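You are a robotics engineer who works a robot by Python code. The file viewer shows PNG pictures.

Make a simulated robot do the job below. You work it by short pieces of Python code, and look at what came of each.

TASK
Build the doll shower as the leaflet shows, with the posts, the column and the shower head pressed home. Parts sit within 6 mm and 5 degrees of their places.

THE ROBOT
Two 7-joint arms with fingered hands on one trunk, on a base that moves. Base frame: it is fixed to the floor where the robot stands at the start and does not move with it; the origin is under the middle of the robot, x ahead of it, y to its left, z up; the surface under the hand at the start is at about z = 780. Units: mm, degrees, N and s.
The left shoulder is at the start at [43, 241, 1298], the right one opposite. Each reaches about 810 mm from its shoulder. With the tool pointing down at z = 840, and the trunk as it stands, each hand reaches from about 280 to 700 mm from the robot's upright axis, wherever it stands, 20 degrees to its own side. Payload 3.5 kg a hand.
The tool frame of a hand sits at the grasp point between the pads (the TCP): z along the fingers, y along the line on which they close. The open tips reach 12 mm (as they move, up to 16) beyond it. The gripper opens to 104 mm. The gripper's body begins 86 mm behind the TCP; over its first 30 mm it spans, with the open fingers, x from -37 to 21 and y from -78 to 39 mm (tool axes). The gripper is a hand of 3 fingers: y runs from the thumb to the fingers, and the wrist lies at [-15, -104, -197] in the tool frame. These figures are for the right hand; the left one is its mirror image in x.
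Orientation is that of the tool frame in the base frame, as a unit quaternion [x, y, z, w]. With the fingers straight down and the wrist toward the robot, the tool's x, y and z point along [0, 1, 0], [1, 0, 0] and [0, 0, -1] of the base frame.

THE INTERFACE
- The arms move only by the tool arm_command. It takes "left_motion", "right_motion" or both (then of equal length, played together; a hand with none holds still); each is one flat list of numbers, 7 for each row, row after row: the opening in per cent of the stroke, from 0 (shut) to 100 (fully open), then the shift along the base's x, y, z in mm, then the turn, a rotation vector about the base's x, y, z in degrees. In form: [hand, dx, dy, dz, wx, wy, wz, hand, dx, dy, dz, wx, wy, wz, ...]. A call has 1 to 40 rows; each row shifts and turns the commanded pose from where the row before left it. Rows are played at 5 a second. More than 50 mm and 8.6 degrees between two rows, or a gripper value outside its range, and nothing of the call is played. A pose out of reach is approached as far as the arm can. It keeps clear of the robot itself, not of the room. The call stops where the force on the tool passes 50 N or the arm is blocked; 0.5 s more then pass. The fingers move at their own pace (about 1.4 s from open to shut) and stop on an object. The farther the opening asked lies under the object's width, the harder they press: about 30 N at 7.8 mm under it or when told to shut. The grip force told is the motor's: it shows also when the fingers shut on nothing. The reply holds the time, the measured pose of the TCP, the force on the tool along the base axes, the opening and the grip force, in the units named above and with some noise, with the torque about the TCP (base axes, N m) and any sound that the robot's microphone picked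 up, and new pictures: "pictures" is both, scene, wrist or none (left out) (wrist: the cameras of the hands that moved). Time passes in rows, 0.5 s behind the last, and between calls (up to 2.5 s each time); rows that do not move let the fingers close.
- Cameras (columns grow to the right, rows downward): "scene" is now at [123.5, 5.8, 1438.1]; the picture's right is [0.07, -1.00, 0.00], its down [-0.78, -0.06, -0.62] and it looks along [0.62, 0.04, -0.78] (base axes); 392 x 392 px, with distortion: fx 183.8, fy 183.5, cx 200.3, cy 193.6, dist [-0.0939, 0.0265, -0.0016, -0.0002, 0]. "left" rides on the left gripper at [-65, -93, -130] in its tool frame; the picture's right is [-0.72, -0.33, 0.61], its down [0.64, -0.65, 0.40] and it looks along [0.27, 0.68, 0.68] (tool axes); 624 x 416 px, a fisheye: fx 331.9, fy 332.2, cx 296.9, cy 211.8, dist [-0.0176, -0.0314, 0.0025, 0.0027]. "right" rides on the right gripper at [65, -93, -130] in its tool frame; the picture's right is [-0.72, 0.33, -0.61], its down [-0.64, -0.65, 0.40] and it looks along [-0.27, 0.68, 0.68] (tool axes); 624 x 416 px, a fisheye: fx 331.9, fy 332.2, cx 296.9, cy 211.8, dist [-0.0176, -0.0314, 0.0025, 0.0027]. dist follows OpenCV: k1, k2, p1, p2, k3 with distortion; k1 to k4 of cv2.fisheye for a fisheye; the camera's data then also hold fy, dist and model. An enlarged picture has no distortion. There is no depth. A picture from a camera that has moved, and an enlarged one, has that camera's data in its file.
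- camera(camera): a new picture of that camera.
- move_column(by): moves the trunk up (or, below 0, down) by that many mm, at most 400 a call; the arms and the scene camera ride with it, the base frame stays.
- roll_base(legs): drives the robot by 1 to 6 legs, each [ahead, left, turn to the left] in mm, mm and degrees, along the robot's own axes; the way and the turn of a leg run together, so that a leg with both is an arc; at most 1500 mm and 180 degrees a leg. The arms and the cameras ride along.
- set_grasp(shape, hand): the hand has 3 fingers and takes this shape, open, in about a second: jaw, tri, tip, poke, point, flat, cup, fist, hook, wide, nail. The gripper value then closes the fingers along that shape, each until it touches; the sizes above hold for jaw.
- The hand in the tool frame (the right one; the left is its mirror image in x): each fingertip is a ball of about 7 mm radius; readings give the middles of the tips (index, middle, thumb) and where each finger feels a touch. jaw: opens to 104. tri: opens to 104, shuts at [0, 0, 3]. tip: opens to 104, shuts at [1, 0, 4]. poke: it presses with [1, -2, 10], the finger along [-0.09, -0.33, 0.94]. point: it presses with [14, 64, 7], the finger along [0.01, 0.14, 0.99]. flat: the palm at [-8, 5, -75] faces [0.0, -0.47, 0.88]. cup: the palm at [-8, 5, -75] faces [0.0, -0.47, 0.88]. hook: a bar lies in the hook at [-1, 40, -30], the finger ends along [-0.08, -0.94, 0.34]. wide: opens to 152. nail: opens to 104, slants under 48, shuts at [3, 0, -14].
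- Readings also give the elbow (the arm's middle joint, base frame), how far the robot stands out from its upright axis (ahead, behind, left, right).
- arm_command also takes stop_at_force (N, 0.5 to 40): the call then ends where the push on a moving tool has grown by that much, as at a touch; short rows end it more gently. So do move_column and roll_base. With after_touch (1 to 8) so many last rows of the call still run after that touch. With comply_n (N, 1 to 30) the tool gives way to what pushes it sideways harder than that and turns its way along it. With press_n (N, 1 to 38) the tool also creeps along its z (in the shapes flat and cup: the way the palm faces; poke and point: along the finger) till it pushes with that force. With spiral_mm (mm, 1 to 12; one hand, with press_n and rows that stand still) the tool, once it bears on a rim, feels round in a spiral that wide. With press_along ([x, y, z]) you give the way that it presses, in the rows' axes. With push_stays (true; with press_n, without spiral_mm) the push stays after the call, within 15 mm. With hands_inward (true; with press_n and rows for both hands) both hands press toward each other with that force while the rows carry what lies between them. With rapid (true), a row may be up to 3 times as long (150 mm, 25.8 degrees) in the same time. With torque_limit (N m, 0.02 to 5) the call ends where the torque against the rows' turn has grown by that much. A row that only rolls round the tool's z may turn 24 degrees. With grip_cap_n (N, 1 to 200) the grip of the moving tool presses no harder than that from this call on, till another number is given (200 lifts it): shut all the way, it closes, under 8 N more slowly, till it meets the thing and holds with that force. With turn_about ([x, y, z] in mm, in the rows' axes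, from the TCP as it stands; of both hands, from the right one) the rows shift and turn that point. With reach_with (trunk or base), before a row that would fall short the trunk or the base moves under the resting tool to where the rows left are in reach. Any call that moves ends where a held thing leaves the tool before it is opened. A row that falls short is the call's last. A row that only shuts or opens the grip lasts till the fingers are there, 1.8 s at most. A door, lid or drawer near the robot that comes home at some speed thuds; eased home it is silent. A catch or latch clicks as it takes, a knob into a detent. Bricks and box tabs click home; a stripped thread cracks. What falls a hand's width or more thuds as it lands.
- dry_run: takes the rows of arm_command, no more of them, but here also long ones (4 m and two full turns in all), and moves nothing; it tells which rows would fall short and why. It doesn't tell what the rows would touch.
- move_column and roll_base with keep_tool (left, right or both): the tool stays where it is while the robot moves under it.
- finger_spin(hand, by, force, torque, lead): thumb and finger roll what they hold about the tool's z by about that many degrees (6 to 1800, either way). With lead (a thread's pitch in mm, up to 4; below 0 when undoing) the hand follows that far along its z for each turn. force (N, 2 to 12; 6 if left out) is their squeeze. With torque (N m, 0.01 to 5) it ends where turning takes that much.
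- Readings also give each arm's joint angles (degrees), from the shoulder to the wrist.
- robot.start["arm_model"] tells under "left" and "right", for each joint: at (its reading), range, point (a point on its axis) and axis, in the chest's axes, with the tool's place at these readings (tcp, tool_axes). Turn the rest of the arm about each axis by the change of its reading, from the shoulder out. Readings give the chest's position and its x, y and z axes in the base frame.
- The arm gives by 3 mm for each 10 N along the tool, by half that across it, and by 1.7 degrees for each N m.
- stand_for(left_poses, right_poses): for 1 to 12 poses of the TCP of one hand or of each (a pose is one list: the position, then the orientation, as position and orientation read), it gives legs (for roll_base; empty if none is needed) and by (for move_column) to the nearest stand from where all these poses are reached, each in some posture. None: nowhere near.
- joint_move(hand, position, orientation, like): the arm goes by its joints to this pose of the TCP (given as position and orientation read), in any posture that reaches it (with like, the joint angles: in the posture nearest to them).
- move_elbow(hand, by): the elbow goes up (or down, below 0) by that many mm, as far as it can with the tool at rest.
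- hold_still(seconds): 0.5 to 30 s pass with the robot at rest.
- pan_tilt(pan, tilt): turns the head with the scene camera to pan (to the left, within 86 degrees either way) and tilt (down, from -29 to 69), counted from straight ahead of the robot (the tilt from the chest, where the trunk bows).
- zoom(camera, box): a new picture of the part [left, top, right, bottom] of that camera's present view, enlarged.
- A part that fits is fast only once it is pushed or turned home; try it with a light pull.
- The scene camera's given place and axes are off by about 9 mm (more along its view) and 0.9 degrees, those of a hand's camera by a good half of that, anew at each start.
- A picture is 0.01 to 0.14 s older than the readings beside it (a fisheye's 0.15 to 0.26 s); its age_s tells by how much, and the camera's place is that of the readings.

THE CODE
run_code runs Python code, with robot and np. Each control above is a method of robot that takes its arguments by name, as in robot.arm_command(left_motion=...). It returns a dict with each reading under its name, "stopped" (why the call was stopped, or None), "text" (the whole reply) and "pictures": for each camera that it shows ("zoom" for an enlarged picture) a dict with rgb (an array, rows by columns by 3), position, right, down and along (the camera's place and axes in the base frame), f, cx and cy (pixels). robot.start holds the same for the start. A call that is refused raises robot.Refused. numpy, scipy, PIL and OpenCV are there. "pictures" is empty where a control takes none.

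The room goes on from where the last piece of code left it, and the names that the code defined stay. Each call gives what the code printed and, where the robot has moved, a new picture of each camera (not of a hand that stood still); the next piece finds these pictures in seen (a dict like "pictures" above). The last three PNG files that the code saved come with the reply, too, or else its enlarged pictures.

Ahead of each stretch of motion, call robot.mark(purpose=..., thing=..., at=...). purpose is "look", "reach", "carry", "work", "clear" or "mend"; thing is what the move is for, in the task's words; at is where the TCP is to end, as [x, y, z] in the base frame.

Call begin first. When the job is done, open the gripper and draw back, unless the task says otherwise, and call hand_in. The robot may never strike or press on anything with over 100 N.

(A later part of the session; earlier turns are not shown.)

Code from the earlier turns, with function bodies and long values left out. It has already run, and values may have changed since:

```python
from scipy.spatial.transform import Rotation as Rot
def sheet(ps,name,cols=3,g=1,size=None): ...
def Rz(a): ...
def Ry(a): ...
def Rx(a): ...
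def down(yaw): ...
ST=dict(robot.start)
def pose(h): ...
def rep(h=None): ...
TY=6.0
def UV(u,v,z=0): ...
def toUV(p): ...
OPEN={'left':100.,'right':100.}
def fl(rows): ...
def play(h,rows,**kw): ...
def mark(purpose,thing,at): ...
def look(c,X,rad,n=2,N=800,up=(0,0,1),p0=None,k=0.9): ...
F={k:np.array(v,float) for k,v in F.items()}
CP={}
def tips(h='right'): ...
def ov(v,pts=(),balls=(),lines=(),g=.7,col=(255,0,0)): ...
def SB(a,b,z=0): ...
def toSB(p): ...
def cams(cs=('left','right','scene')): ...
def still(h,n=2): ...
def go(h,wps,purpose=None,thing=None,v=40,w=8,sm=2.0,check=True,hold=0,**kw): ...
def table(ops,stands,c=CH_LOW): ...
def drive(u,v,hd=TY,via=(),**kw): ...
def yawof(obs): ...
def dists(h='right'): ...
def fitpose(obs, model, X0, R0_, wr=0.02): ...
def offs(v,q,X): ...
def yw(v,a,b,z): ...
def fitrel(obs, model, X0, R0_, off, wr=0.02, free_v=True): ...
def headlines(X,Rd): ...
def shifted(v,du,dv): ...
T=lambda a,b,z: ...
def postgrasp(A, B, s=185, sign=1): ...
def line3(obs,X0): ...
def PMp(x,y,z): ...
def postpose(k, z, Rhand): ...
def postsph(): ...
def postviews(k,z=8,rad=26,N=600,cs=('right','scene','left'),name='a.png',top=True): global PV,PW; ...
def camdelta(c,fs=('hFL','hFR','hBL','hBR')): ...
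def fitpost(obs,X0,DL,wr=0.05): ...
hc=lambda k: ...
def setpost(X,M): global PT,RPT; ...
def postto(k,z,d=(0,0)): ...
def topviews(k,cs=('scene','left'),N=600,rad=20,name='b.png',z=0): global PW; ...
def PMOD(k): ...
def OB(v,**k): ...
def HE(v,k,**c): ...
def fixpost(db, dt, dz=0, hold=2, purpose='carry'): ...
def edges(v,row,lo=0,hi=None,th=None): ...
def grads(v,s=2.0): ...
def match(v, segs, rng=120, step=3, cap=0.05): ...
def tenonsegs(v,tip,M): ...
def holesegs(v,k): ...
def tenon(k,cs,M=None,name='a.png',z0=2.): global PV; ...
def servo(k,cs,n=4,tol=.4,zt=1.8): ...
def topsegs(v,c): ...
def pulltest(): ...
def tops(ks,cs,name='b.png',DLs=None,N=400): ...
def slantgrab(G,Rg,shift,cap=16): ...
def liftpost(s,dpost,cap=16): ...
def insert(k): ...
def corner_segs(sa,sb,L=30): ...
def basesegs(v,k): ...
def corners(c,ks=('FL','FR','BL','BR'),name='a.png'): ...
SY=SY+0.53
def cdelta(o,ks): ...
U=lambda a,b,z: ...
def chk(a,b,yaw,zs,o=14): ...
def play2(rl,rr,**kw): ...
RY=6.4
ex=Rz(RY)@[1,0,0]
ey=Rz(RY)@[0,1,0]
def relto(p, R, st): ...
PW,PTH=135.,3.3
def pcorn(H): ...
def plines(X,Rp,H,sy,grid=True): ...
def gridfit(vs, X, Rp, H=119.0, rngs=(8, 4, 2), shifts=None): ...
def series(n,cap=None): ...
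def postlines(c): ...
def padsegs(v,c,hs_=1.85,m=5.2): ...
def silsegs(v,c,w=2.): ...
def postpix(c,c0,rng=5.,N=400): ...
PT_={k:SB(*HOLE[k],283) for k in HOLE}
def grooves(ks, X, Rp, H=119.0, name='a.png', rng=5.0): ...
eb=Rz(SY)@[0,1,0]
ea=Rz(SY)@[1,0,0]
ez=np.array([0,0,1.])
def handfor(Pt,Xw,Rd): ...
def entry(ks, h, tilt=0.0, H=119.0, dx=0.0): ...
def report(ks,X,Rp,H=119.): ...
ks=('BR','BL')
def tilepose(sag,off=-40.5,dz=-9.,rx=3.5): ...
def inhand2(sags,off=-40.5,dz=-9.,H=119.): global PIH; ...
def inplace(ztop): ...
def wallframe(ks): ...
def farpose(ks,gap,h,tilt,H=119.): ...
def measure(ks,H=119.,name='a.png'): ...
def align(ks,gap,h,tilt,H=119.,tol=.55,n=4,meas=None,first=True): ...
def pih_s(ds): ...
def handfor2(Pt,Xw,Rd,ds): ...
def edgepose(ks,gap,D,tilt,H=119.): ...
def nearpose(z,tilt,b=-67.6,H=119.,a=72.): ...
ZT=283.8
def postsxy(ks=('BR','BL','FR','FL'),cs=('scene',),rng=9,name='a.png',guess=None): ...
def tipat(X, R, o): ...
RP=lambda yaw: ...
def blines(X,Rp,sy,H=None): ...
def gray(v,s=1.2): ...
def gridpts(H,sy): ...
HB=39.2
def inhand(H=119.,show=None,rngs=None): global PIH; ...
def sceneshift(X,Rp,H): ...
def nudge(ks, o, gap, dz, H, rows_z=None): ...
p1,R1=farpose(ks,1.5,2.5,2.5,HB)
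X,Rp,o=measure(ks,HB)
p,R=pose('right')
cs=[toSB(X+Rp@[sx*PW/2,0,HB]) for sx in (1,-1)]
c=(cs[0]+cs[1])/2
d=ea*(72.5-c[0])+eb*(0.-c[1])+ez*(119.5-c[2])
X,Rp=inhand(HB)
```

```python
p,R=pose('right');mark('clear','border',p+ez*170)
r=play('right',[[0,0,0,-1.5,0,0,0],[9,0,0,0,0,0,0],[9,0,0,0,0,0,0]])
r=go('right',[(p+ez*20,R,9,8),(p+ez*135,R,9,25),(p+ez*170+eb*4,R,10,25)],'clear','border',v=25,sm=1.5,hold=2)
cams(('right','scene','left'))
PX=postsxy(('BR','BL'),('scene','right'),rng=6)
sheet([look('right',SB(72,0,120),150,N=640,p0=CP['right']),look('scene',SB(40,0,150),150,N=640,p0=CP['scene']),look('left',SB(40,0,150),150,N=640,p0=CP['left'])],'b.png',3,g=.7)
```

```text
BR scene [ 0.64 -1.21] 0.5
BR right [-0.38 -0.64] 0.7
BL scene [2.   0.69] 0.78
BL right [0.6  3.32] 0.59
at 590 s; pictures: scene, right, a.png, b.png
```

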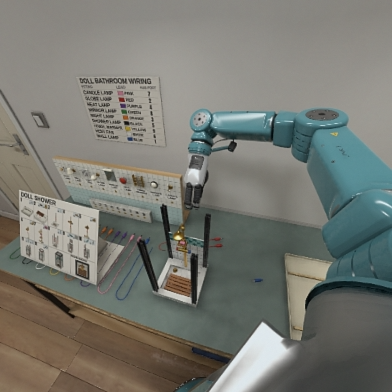

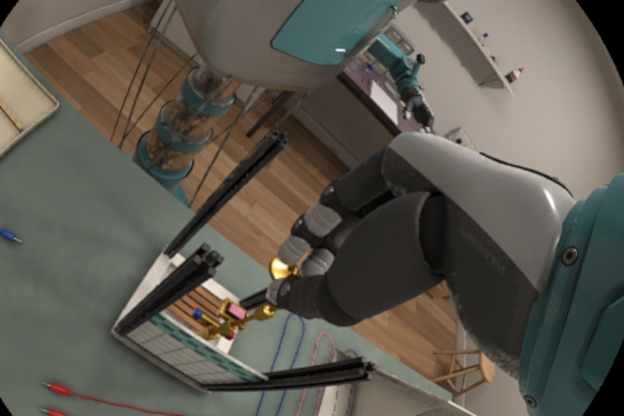

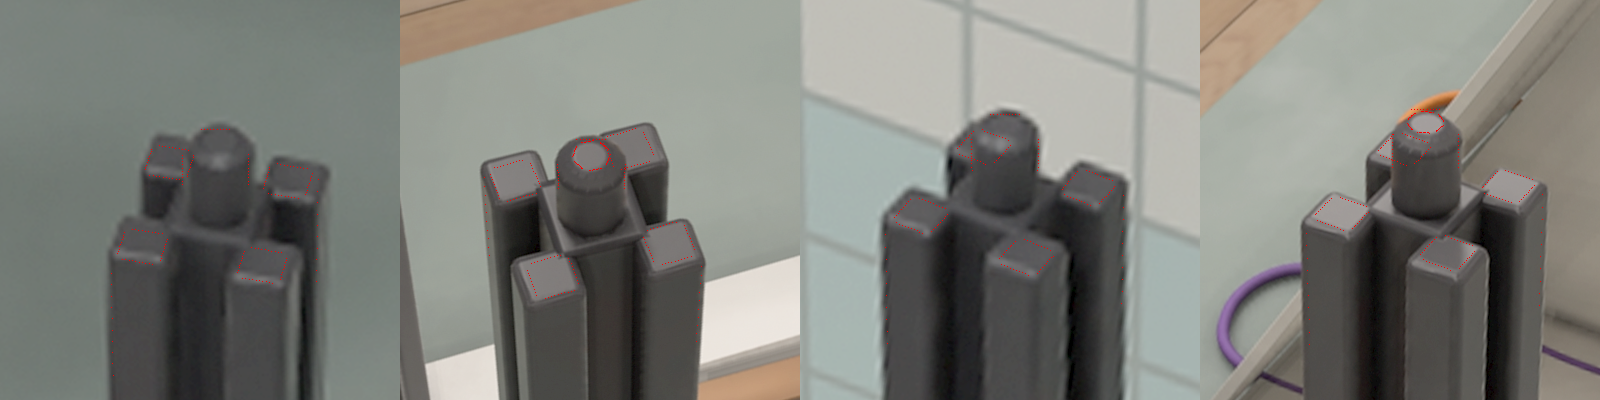

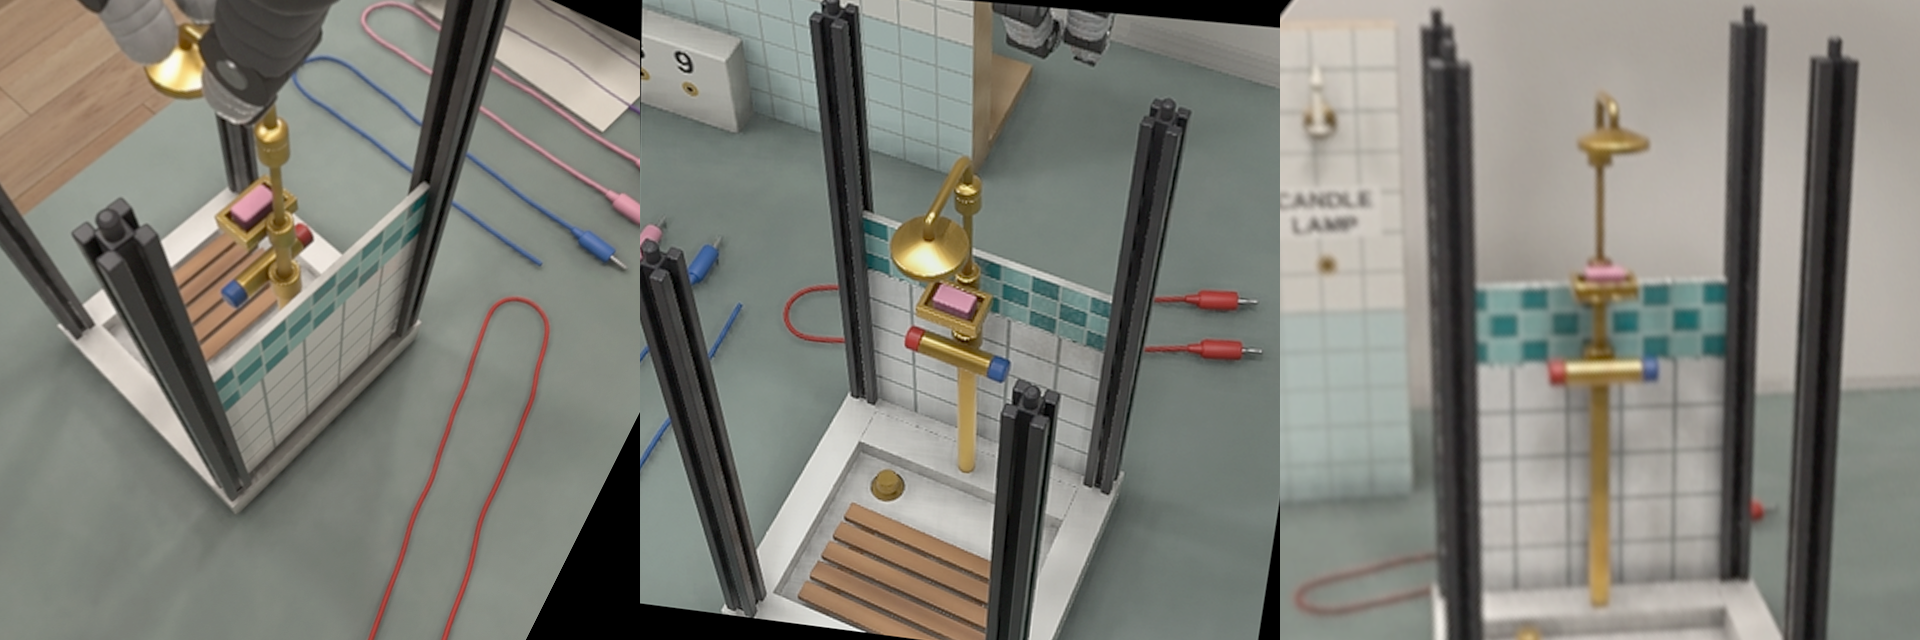

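```python
CH=(np.array([17.,0,1323.]),Ry(3.))
RP=lambda yaw:down(yaw)@Rx(-4.5)
ops={'pickT1':(UV(566,-526,897),RP(TY)),'lift':(UV(566,-500,1040),RP(TY)),'top':(SB(72,0,420),RP(SY)),'low':(SB(72,0,271),RP(SY))}
table(ops,[(165,130,25),(165,100,15),(165,160,15),(165,200,28),(160,300,10),(158,55,10),(155,0,0)],CH)
ops={'L top':(SB(0,72,420),RP(SY-90)),'L mid':(SB(0,72,271),RP(SY-90)),'L low':(SB(0,72,113),RP(SY-90)),'Lin top':(SB(0,72,420),RP(SY+90)),'Lin mid':(SB(0,72,271),RP(SY+90)),'Lin low':(SB(-25,72,113),RP(SY+90))}
table(ops,[(100,560,0),(60,650,0),(150,560,-10),(150,450,0),(165,400,15),(165,300,25),(165,200,35)],CH)
ops={'R top':(SB(0,-72,420),RP(SY+90)),'R mid':(SB(0,-72,271),RP(SY+90)),'R low':(SB(0,-72,113),RP(SY+90))}
table(ops,[(100,280,0),(100,100,20),(100,0,30),(150,200,0),(150,100,10),(150,50,15),(150,0,15)],CH)
for a in (0,-10,-20,-30): print('left, thumb inside',a,chk(a,72,90,(270,230,190,170,150,140,125,112)))
print('back, thumb inside',chk(72,0,0,(290,280,270)))
```

```text
(165, 130, 25)  (165, 100, 15)  (165, 160, 15)  (165, 200, 28)  (160, 300, 10)  (158, 55, 10)   (155, 0, 0)    
pickT1       521/47/ -66/ -58 498/53/ -62/ -46 544/51/ -54/ -58 582/16/ -56/ -89       none      475/57/ -58/ -34 463/58/ -14/  32 
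lift         450/40/ -73/-132 426/40/ -72/ -22 476/42/ -73/ -34 515/41/ -74/-122       none      402/40/ -64/  -7 391/37/ -37/  26 
top          532/11/ -93/  89       none      540/ 3/ -90/  84 459/27/ -86/ 104 443/26/ -86/  95       none            none      
low          528/11/ -91/  93       none      535/ 4/ -87/  89 454/28/ -87/ 112 438/26/ -88/  99       none            none      
             (100, 560, 0)   (60, 650, 0)    (150, 560, -10) (150, 450, 0)   (165, 400, 15)  (165, 300, 25)  (165, 200, 35) 
L top        495/12/-103/ 147 481/15/ -99/ 140 490/ 7/-108/ 151       none      519/ 3/-112/ 164       none            none      
L mid        490/12/ -97/ 160 476/18/ -95/ 153 486/ 7/-108/ 163       none      514/ 0/ -98/ 171       none            none      
L low        533/13/-100/ 159 520/18/ -95/ 154 529/ 7/-107/ 159       none      555/ 2/-113/ 170       none            none      
Lin top      450/44/ -71/ -40 486/35/ -80/ -56 443/45/ -70/ -39 433/45/ -58/ -25 383/35/ -40/ -13 405/41/ -42/   2 441/47/ -55/  12 
Lin mid      445/52/ -57/ -49 481/46/ -69/ -64 438/49/ -57/ -47 428/45/ -48/ -28 377/33/ -30/  -5 400/39/ -36/  11 436/47/ -45/  15 
Lin low      469/56/ -47/ -60 502/54/ -59/ -78 463/47/ -47/ -58 455/43/ -42/ -36 413/43/ -32/  -7 435/48/ -37/   5 470/42/ -37/  12 
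             (100, 280, 0)   (100, 100, 20)  (100, 0, 30)    (150, 200, 0)   (150, 100, 10)  (150, 50, 15)   (150, 0, 15)   
R top        501/34/ -62/ -38 520/31/ -58/ -21 552/25/ -57/ -22 497/24/ -55/ -27 524/18/ -56/ -20 542/14/ -55/ -20       none      
R mid        497/35/ -54/ -42 515/32/ -48/ -23 548/26/ -46/ -24 492/25/ -50/ -28 519/19/ -47/ -22 538/15/ -47/ -21       none      
R low        539/28/ -46/ -61 556/24/ -38/ -44       none      535/19/ -44/ -46 560/11/ -40/ -43 577/ 4/ -40/ -49       none      
left, thumb inside 0 [(270, 37.7, 45.1), (230, 22.4, 38.9), (190, 8.8, 27.1), (170, 4.5, 14.4), (150, -7.3, 7.8), (140, -14.0, 7.5), (125, -29.0, 7.5), (112, -42.0, 4.5)]
left, thumb inside -10 [(270, 40.3, 40.3), (230, 25.8, 40.3), (190, 13.1, 27.9), (170, 8.6, 15.4), (150, -5.2, 9.0), (140, -13.3, 8.7), (125, -27.9, 8.7), (112, -39.8, 8.7)]
left, thumb inside -20 [(270, 44.5, 30.7), (230, 31.0, 30.7), (190, 19.3, 24.5), (170, 12.0, 18.3), (150, -1.1, 12.3), (140, -10.4, 12.0), (125, -23.4, 12.0), (112, -34.8, 12.0)]
left, thumb inside -30 [(270, 49.8, 21.2), (230, 37.4, 21.2), (190, 26.6, 14.5), (170, 17.1, 14.5), (150, 3.1, 14.5), (140, -5.4, 14.5), (125, -19.0, 9.8), (112, -30.0, 4.5)]
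back, thumb inside [(290, 19.9, 45.2), (280, 10.3, 45.1), (270, 1.1, 45.1)]
at 590 s; pictures: none, as the robot has not moved
```

```python
THING='tile';KIND='tile'
T1=(F['t1L']+F['t1R'])/2;T1[2]=902.9;tg=T1+ey*1.0+ex*.6+ez*17;mark('reach','tile',tg)
drive(155,10,TY)
Rg=RP(RY)
r=go('right',[(tg+ey*25+ez*70,Rg,16,35),(tg+ez*15,Rg,16,25),(tg,Rg,16,12)],'reach','tile',v=35,w=8,sm=2,hold=2);rep('right')
cams(('right','scene'))
E=[np.array([F[f't{i}L'],F[f't{i}R']]) for i in (1,3)]
v=look('right',tg-[0,0,15],85,N=900,p0=CP['right']);v2=look('scene',tg-[0,0,10],85,N=900,p0=CP['scene'])
sheet([ov(x,balls=[(t,7) for t in tips()],lines=E,g=.9) for x in (v,v2)],'a.png',2)
```

```text
drive -> [159.6    5.04] 6.6 None
right [ 619.4 -465.6  919.7] z [ 0.07  0.01 -1.  ] y [0.99 0.11 0.08] w 15.6 gf 0.0 F [0.5, 0.0, -0.2] M [-0.05, 0.03, 0.03] q [82.6, 86.9, -121.5, 90.5, 65.9, -7.5, 26.2] el [295.9, -503.1, 1295.9]
base [158.2, 21.5, 6.6] chest [176.2, 26.8, 1319.8] stopped None
left_mean force: [-0.09, -0.21, 0.11]
right_mean force: [0.05, 0.15, 0.1]
right_fingertips: [[6.0, 15.2, 4.2], [-11.9, 14.2, 3.9], [-0.1, -15.6, 3.1]]
right joints allow a turn about the tool's z of: [0.0, 0.0]
at 597 s; pictures: scene, right, left, a.png
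```

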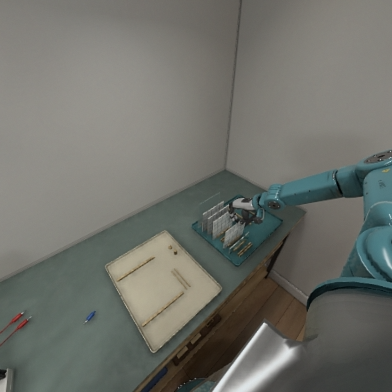

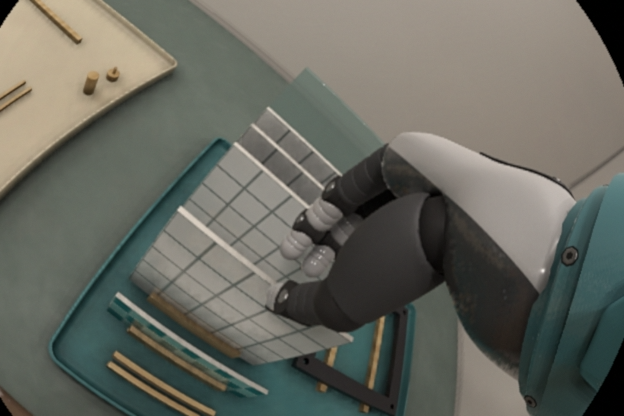

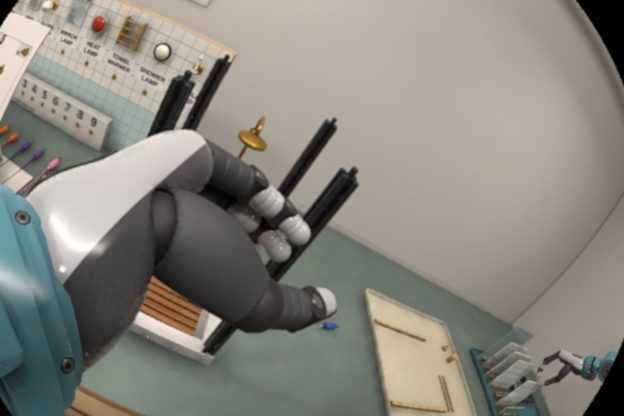

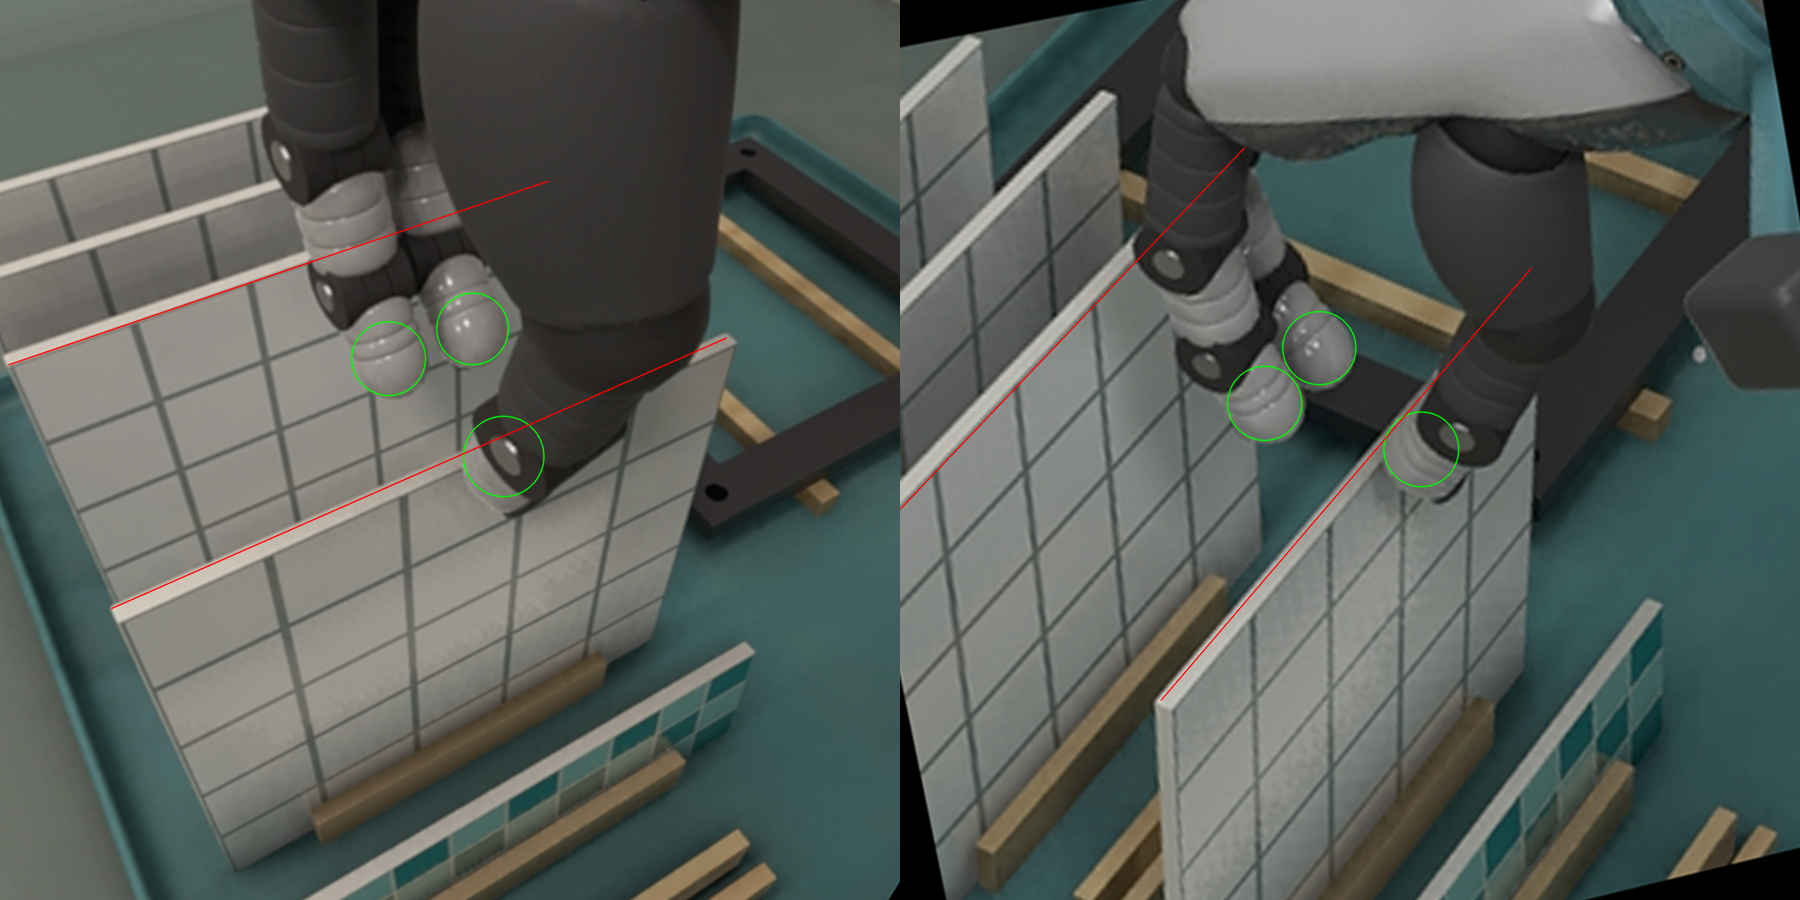

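```python
def pick(tg,o,thing,cap=9):
    mark('reach',thing,tg);p,R=pose('right');d=tg-p
    rows=[[o,d[0],d[1],-4,0,0,0]]+[[o,0,0,(d[2]+4)/4,0,0,0]]*4
    t=robot.dry_run(right_motion=fl(rows))['text']
    if 'fall short' in t: raise RuntimeError(t)
    r=play('right',rows,stop_at_force=3)
    if r['stopped']: raise RuntimeError('stopped')
    r=play('right',[[0,0,0,0,0,0,0]]*3,grip_cap_n=cap);rep('right')
    if len(ST.get('right_touch',[]))<3 or any(t is None for t in ST['right_touch']): raise RuntimeError('touch')
pick(T1+ey*1.0+ex*.3-ez*6.5,16,'tile')
p,R=pose('right');S3=(165,200,28);pb,Rb=SB(72,0,419),RP(SY);pc,Rc=relto(pb,Rb,S3);print(toUV(pc))
wps=[(p+[0,0,20],R,0,10),(p+[0,0,145]+ey*25,R,0,28),(pc,Rc,0,35)]
r=go('right',wps,'carry','tile',v=35,w=8,sm=2);rep('right')
mark('carry','tile',pb);drive(S3[0],S3[1],TY+S3[2]);rep('right');print(toSB(pose('right')[0]))
cams(('right','scene'));X,Rp=inhand2((-3,0,3),off=-1,dz=-7)
sheet([ov(look(c,SB(72,0,330),120,N=900,p0=CP[c]),lines=plines(X,Rp,119,-1),g=.8) for c in ('right','scene')],'b.png',2)
```

```text
right [ 617.2 -463.   896.8] z [ 0.07  0.01 -1.  ] y [0.99 0.11 0.07] w 0.0 gf 8.8 F [-0.4, 0.5, -0.7] M [-0.03, -0.01, 0.0] q [69.9, 84.2, -112.6, 87.7, 45.6, -4.4, 47.0] el [302.4, -497.5, 1284.4]
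base [158.2, 21.5, 6.6] chest [176.2, 26.8, 1319.8] stopped None
left_mean force: [-0.13, 0.13, 0.05]
right_mean force: [-0.15, -0.11, 0.24]
right_fingertips: [[5.7, 8.4, 3.6], [-11.2, 7.9, 3.9], [0.3, -7.3, 2.8]]
right_touch: [[6.8, 3.5, 4.2], [-11.1, 2.4, 4.2], [-0.5, -1.0, 3.2]]
right joints allow a turn about the tool's z of: [0.0, 0.0]
[ 683.41  -77.15 1222.45]
right [ 687.8   -3.7 1223.3] z [ 0.08 -0.03 -1.  ] y [ 0.93 -0.37  0.08] w 0.0 gf 8.9 F [-0.1, -0.7, -0.9] M [0.02, 0.01, 0.01] q [108.8, 19.1, -92.3, 96.7, 64.2, -101.0, 101.0] el [513.7, -249.2, 1397.0]
base [158.2, 21.5, 6.6] chest [176.1, 26.3, 1321.3] stopped None
right_fingertips: [[6.2, 6.9, 3.9], [-11.2, 7.9, 3.9], [0.3, -7.3, 2.8]]
right_touch: [[6.2, 3.0, 3.9], [-11.0, 2.0, 4.3], [-0.2, -1.3, 3.8]]
right joints allow a turn about the tool's z of: [80.0, -170.0]
drive -> [161.32 200.33] 34.1 None
right [ 625.3  439.2 1223.6] z [ 0.08  0.01 -1.  ] y [0.99 0.1  0.08] w 0.0 gf 8.6 F [0.0, 0.1, -0.7] M [0.01, 0.01, 0.03] q [108.8, 19.0, -92.3, 96.5, 64.2, -101.3, 101.3] el [584.8, 140.0, 1399.1]
base [139.5, 216.1, 34.1] chest [156.9, 229.5, 1320.6] stopped None
right_fingertips: [[6.2, 6.9, 3.9], [-11.0, 7.0, 4.6], [0.3, -7.3, 2.8]]
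right_touch: [[6.0, 3.2, 4.6], [-10.7, 2.3, 3.7], [0.0, -1.0, 4.3]]
[ 71.96   3.16 420.15]
in hand [-2.1  0.9 -5.9] [4.46 0.74 1.35] ([113], 0.07) t 607.8 pinch depth [ 1.9 -0.8  9.4]
at 608 s; pictures: scene, right, left, b.png
```

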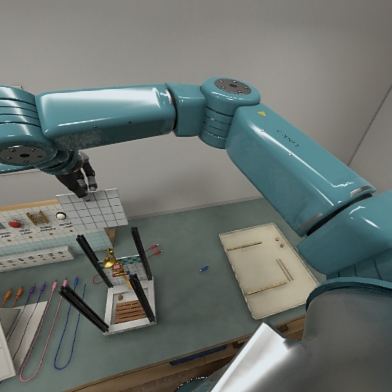

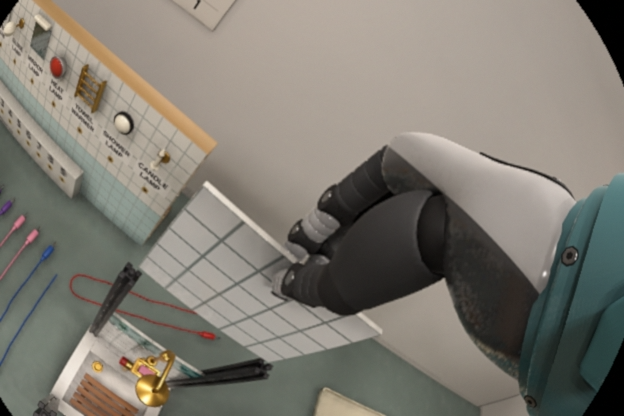

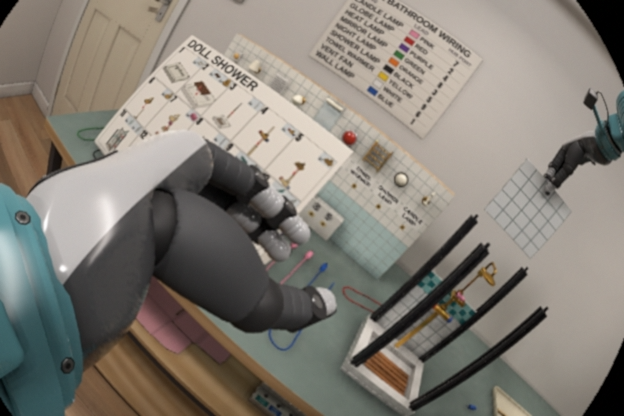

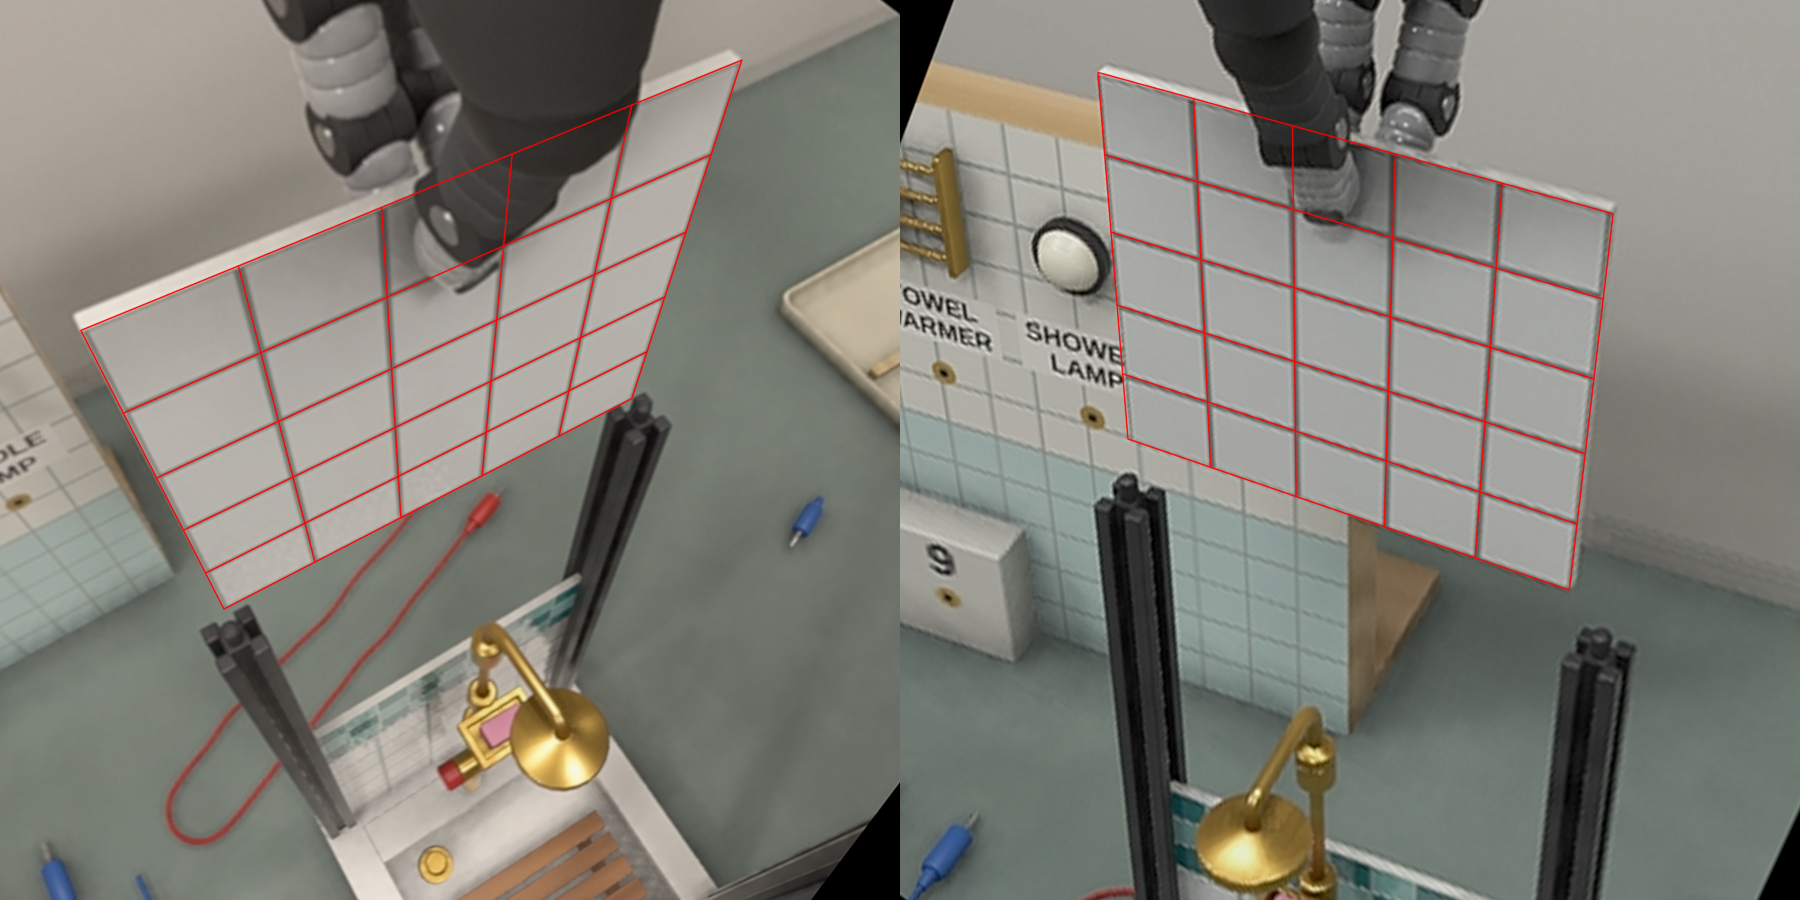

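```python
ks=('BL','BR');PT_['BR']=SB(72.5,-73,284);PT_['BL']=SB(73.5,72.7,284)
G=grooves(ks,X,Rp,rng=4,name=None);o=report(ks,X,Rp)
gap=(np.linalg.norm(PT_[ks[0]]-PT_[ks[1]])-7.4-PW)/2;print(gap)
p1,R1=farpose(ks,gap,2.5,1.0)
go('right',[(p1+ez*8,R1,0,7),(p1,R1,0,4)],'carry','tile',v=6,w=2,sm=1.,hold=3)
X,Rp,o=measure(ks);print(np.round(nudge(ks,o,gap,0,119),2))
```

```text
BL top [ 73.01  71.99 285.74] scene frame [ 72.88  71.42 285.22] miss 0.53 score 0.45 0.66
BR top [ 72.19 -73.46 284.8 ] scene frame [ 72.21 -73.98 284.67] miss 0.67 score 0.54 0.42
span 145.45
corners (gap to groove bottom, across, height) [[-2.1, 1.53, 22.46], [5.18, -0.22, 21.33]] lean [-0.4  0.9  0.7]
1.5259949961645844
in hand [-1.6  0.3 -5.1] [4.25 0.62 1.21] ([113], 0.09) t 609.5
BL top [ 73.49  73.91 283.9 ] scene frame [ 74.1   72.6  283.67] miss 0.17 score 0.48 0.67
BR top [ 72.53 -72.06 283.61] scene frame [ 72.88 -73.52 283.55] miss 0.15 score 0.32 0.44
span 145.98
corners (gap to groove bottom, across, height) [[2.07, -0.69, 4.89], [1.53, -0.84, 3.21]] lean [-0.   0.8  0.1]
[0.   0.76 0.07 0.   0.   0.   0.07]
at 610 s; pictures: scene, right, a.png
```

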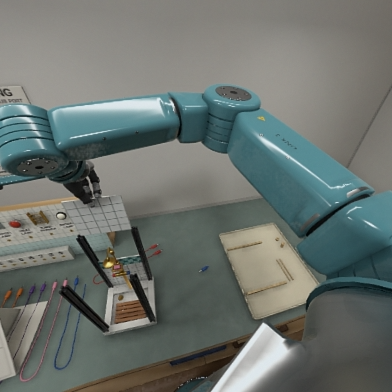

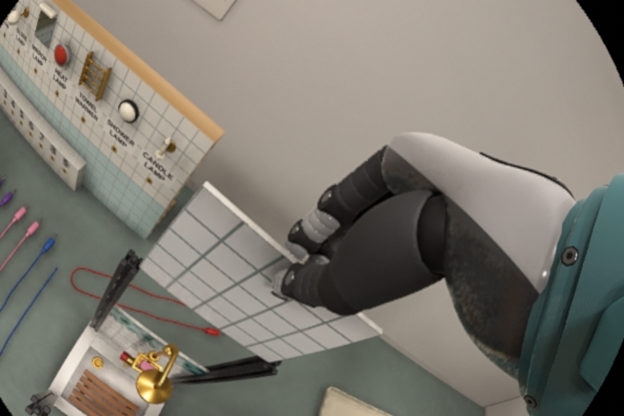

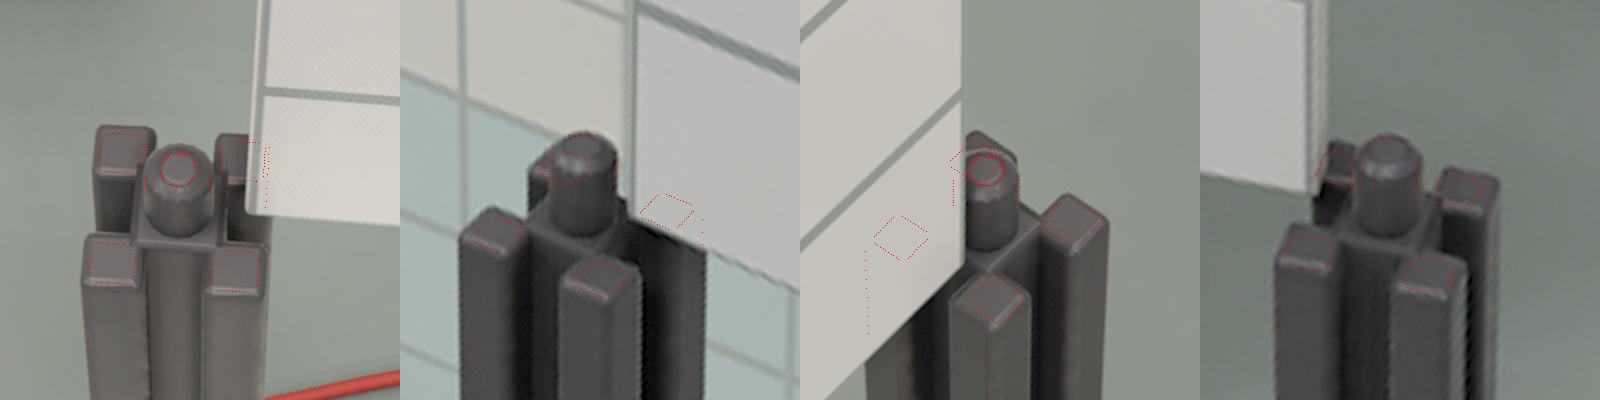

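```python
mark('carry','tile',pose('right')[0]-ez*10)
r=play('right',[nudge(ks,o,1.7,-1,119),[0,0,0,-2,0,0,0],[0,0,0,-3.5,0,0,0],[0,0,0,-3.5,0,0,0]]+still('right',2))
X,Rp,o=measure(ks)
```

```text
in hand [-1.2  1.8 -7.8] [4.16 0.5  1.23] ([113], 0.08) t 610.8
BL top [ 73.42  72.62 285.31] scene frame [ 72.93  72.18 284.59] miss 0.04 score 0.4 0.53
BR top [ 72.55 -74.12 282.28] scene frame [ 71.85 -74.47 281.54] miss 2.77 score 0.35 0.42
span 146.77
corners (gap to groove bottom, across, height) [[1.23, 0.03, -5.12], [3.12, -0.27, -3.79]] lean [-0.1  0.7  0.1]
at 611 s; pictures: scene, right, a.png
```

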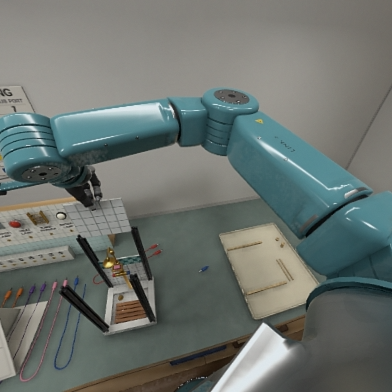

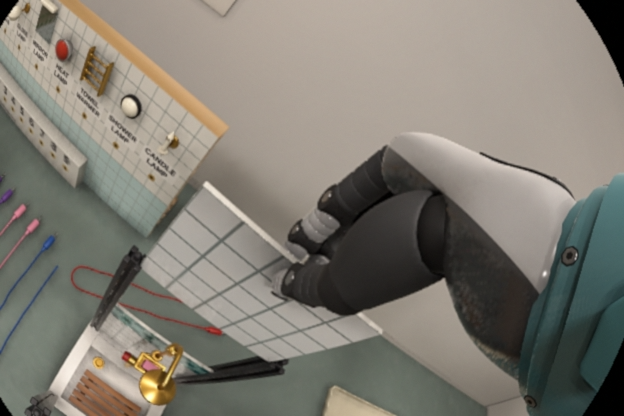

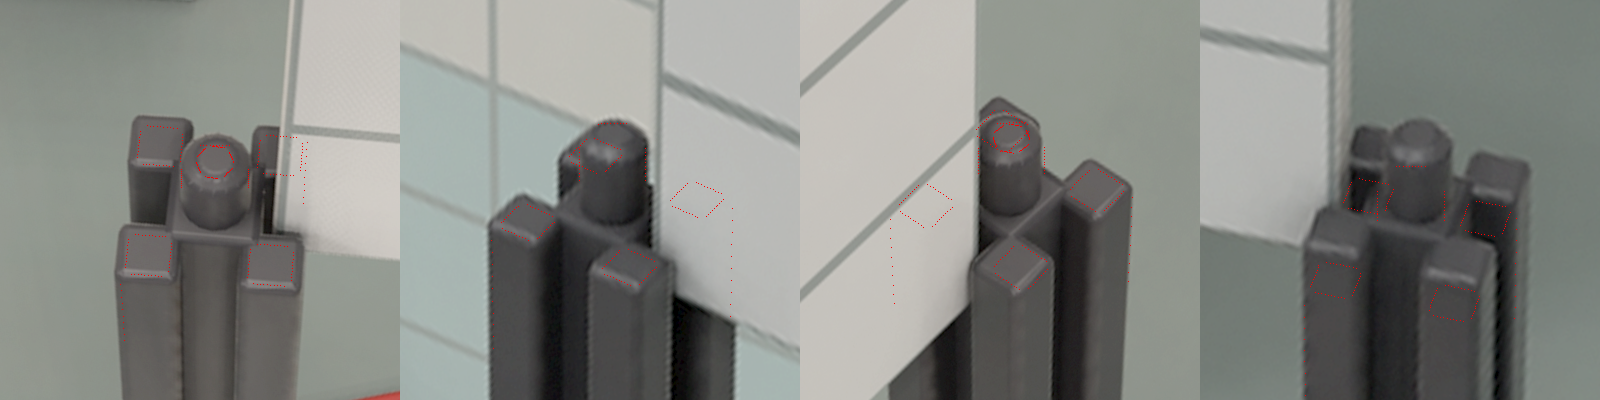

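```python
p,R=pose('right');d=-ea*.5-ez*122.5;Q=Rot.from_rotvec(np.radians(-.5)*Rp[:,1]).as_matrix();cb=X+Rp@[0,0,119];p1=cb+Q@(p-cb)+d
r=go('right',[(p+d*.08,R,0,8),(p1+ez*12,Q@R,0,16)],'carry','tile',sm=1.)
r=go('right',[(p1,Q@R,0,4)],'carry','tile',sm=.5,hold=1,stop_at_force=2.);rep('right');print(toSB(pose('right')[0]))
cams(('right','scene','left'));X,Rp=inhand();print([toSB(X+Rp@[sx*PW/2,0,119]) for sx in (1,-1)])
sheet([look('right',SB(72,0,200),110,N=640,p0=CP['right']),look('scene',SB(60,0,200),110,N=640,p0=CP['scene']),look('left',SB(60,0,200),120,N=640,p0=CP['left'])],'b.png',3,g=.7)
```

```text
STOPPED: stopped in row 4 (right hand): the force on the tool changed by as much as was asked; the commanded pose now lies on the row's line, as far along as the tool got
right [ 626.9  436.1 1076.9] z [ 0.08  0.   -1.  ] y [0.99 0.11 0.08] w 0.0 gf 9.1 F [0.6, 0.3, -1.2] M [0.0, 0.01, 0.02] q [94.5, 18.9, -102.2, 98.7, 50.5, -92.9, 110.7] el [591.3, 148.8, 1320.6]
base [139.4, 216.3, 34.1] chest [156.0, 230.1, 1322.5] stopped stopped in row 4 (right hand): the force on the tool changed by as much as was asked; the commanded pose now lies on the row's line, as far along as the tool got
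right_fingertips: [[6.2, 6.9, 3.9], [-11.0, 7.0, 4.6], [0.3, -7.3, 2.8]]
right_touch: [[5.9, 2.3, 4.1], [-11.0, 3.5, 3.9], [0.5, -0.8, 3.3]]
right joints allow a turn about the tool's z of: [100.0, -170.0]
stopped in row 4 (right hand): the force on the tool changed by as much as was asked; the commanded pose now lies on the row's line, as far along as the tool got
[ 73.26  -0.08 273.45]
in hand [-2.3 -0.2 -5.9] [5.07 0.5  1.29] ([100], 0.07) t 614.3
[array([ 72.34,  65.23, 160.43]), array([ 71.01, -69.77, 160.32])]
at 614 s; pictures: scene, right, b.png
```

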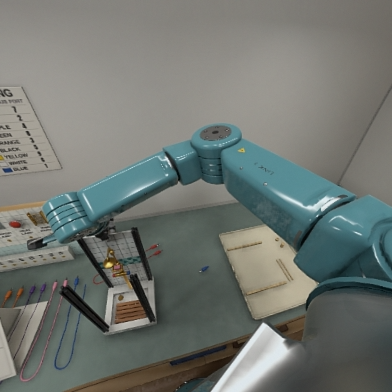

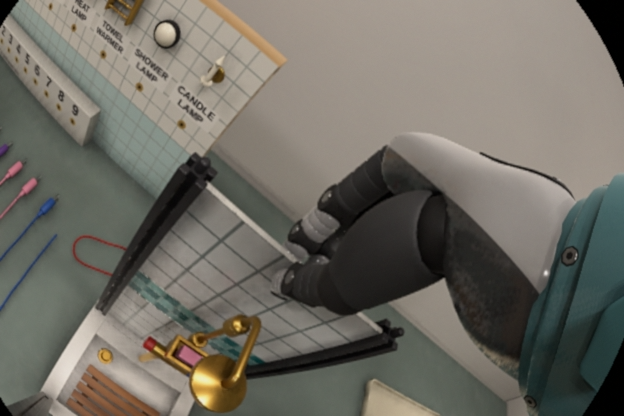

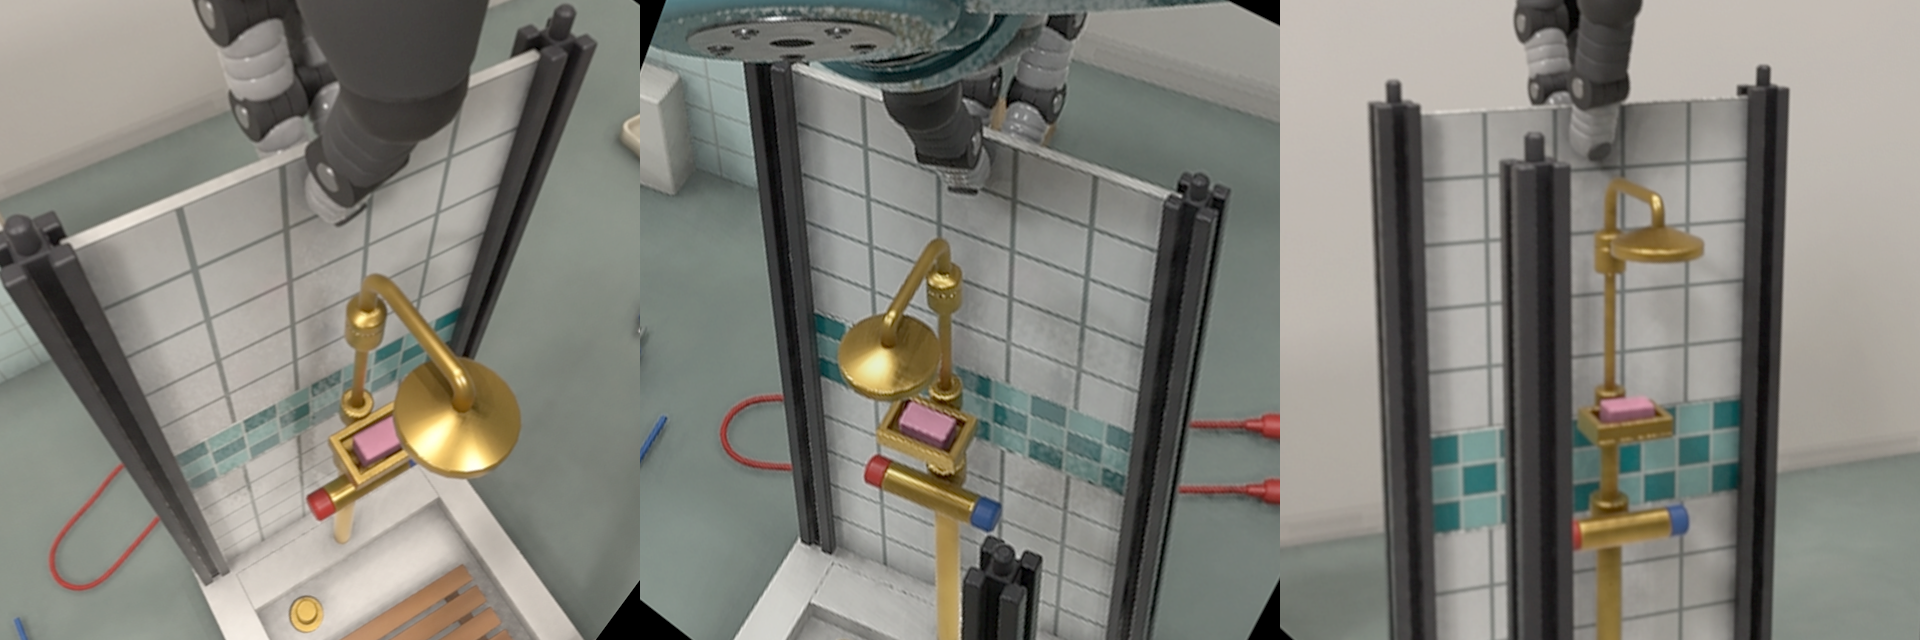

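```python
p,R=pose('right');mark('clear','tile',p+ez*60)
r=play('right',[[10,0,0,0,0,0,0]]*2)
S4=(155,0,0)
r=go('right',[(p+ez*18,R,11,9),(p+ez*60-eb*25,R,12,22)],'clear','tile',v=22,sm=1.5,hold=2)
cams(('right','scene','left'))
PX=postsxy(('BR','BL','FR','FL'),('scene',),rng=5,guess={'FR':SB(-72,-76,ZT)})
sheet([look('right',SB(40,0,220),130,N=640,p0=CP['right']),look('scene',SB(20,0,150),180,N=640,p0=CP['scene']),look('left',SB(20,0,150),180,N=640,p0=CP['left'])],'b.png',3,g=.7)
```

```text
BR scene [-0.69 -2.  ] 0.42
BL scene [0.96 0.53] 0.62
FR scene [-0.13 -3.96] 0.63
FL scene [ 1.02 -0.78] 0.6
at 617 s; pictures: scene, right, a.png, b.png
```

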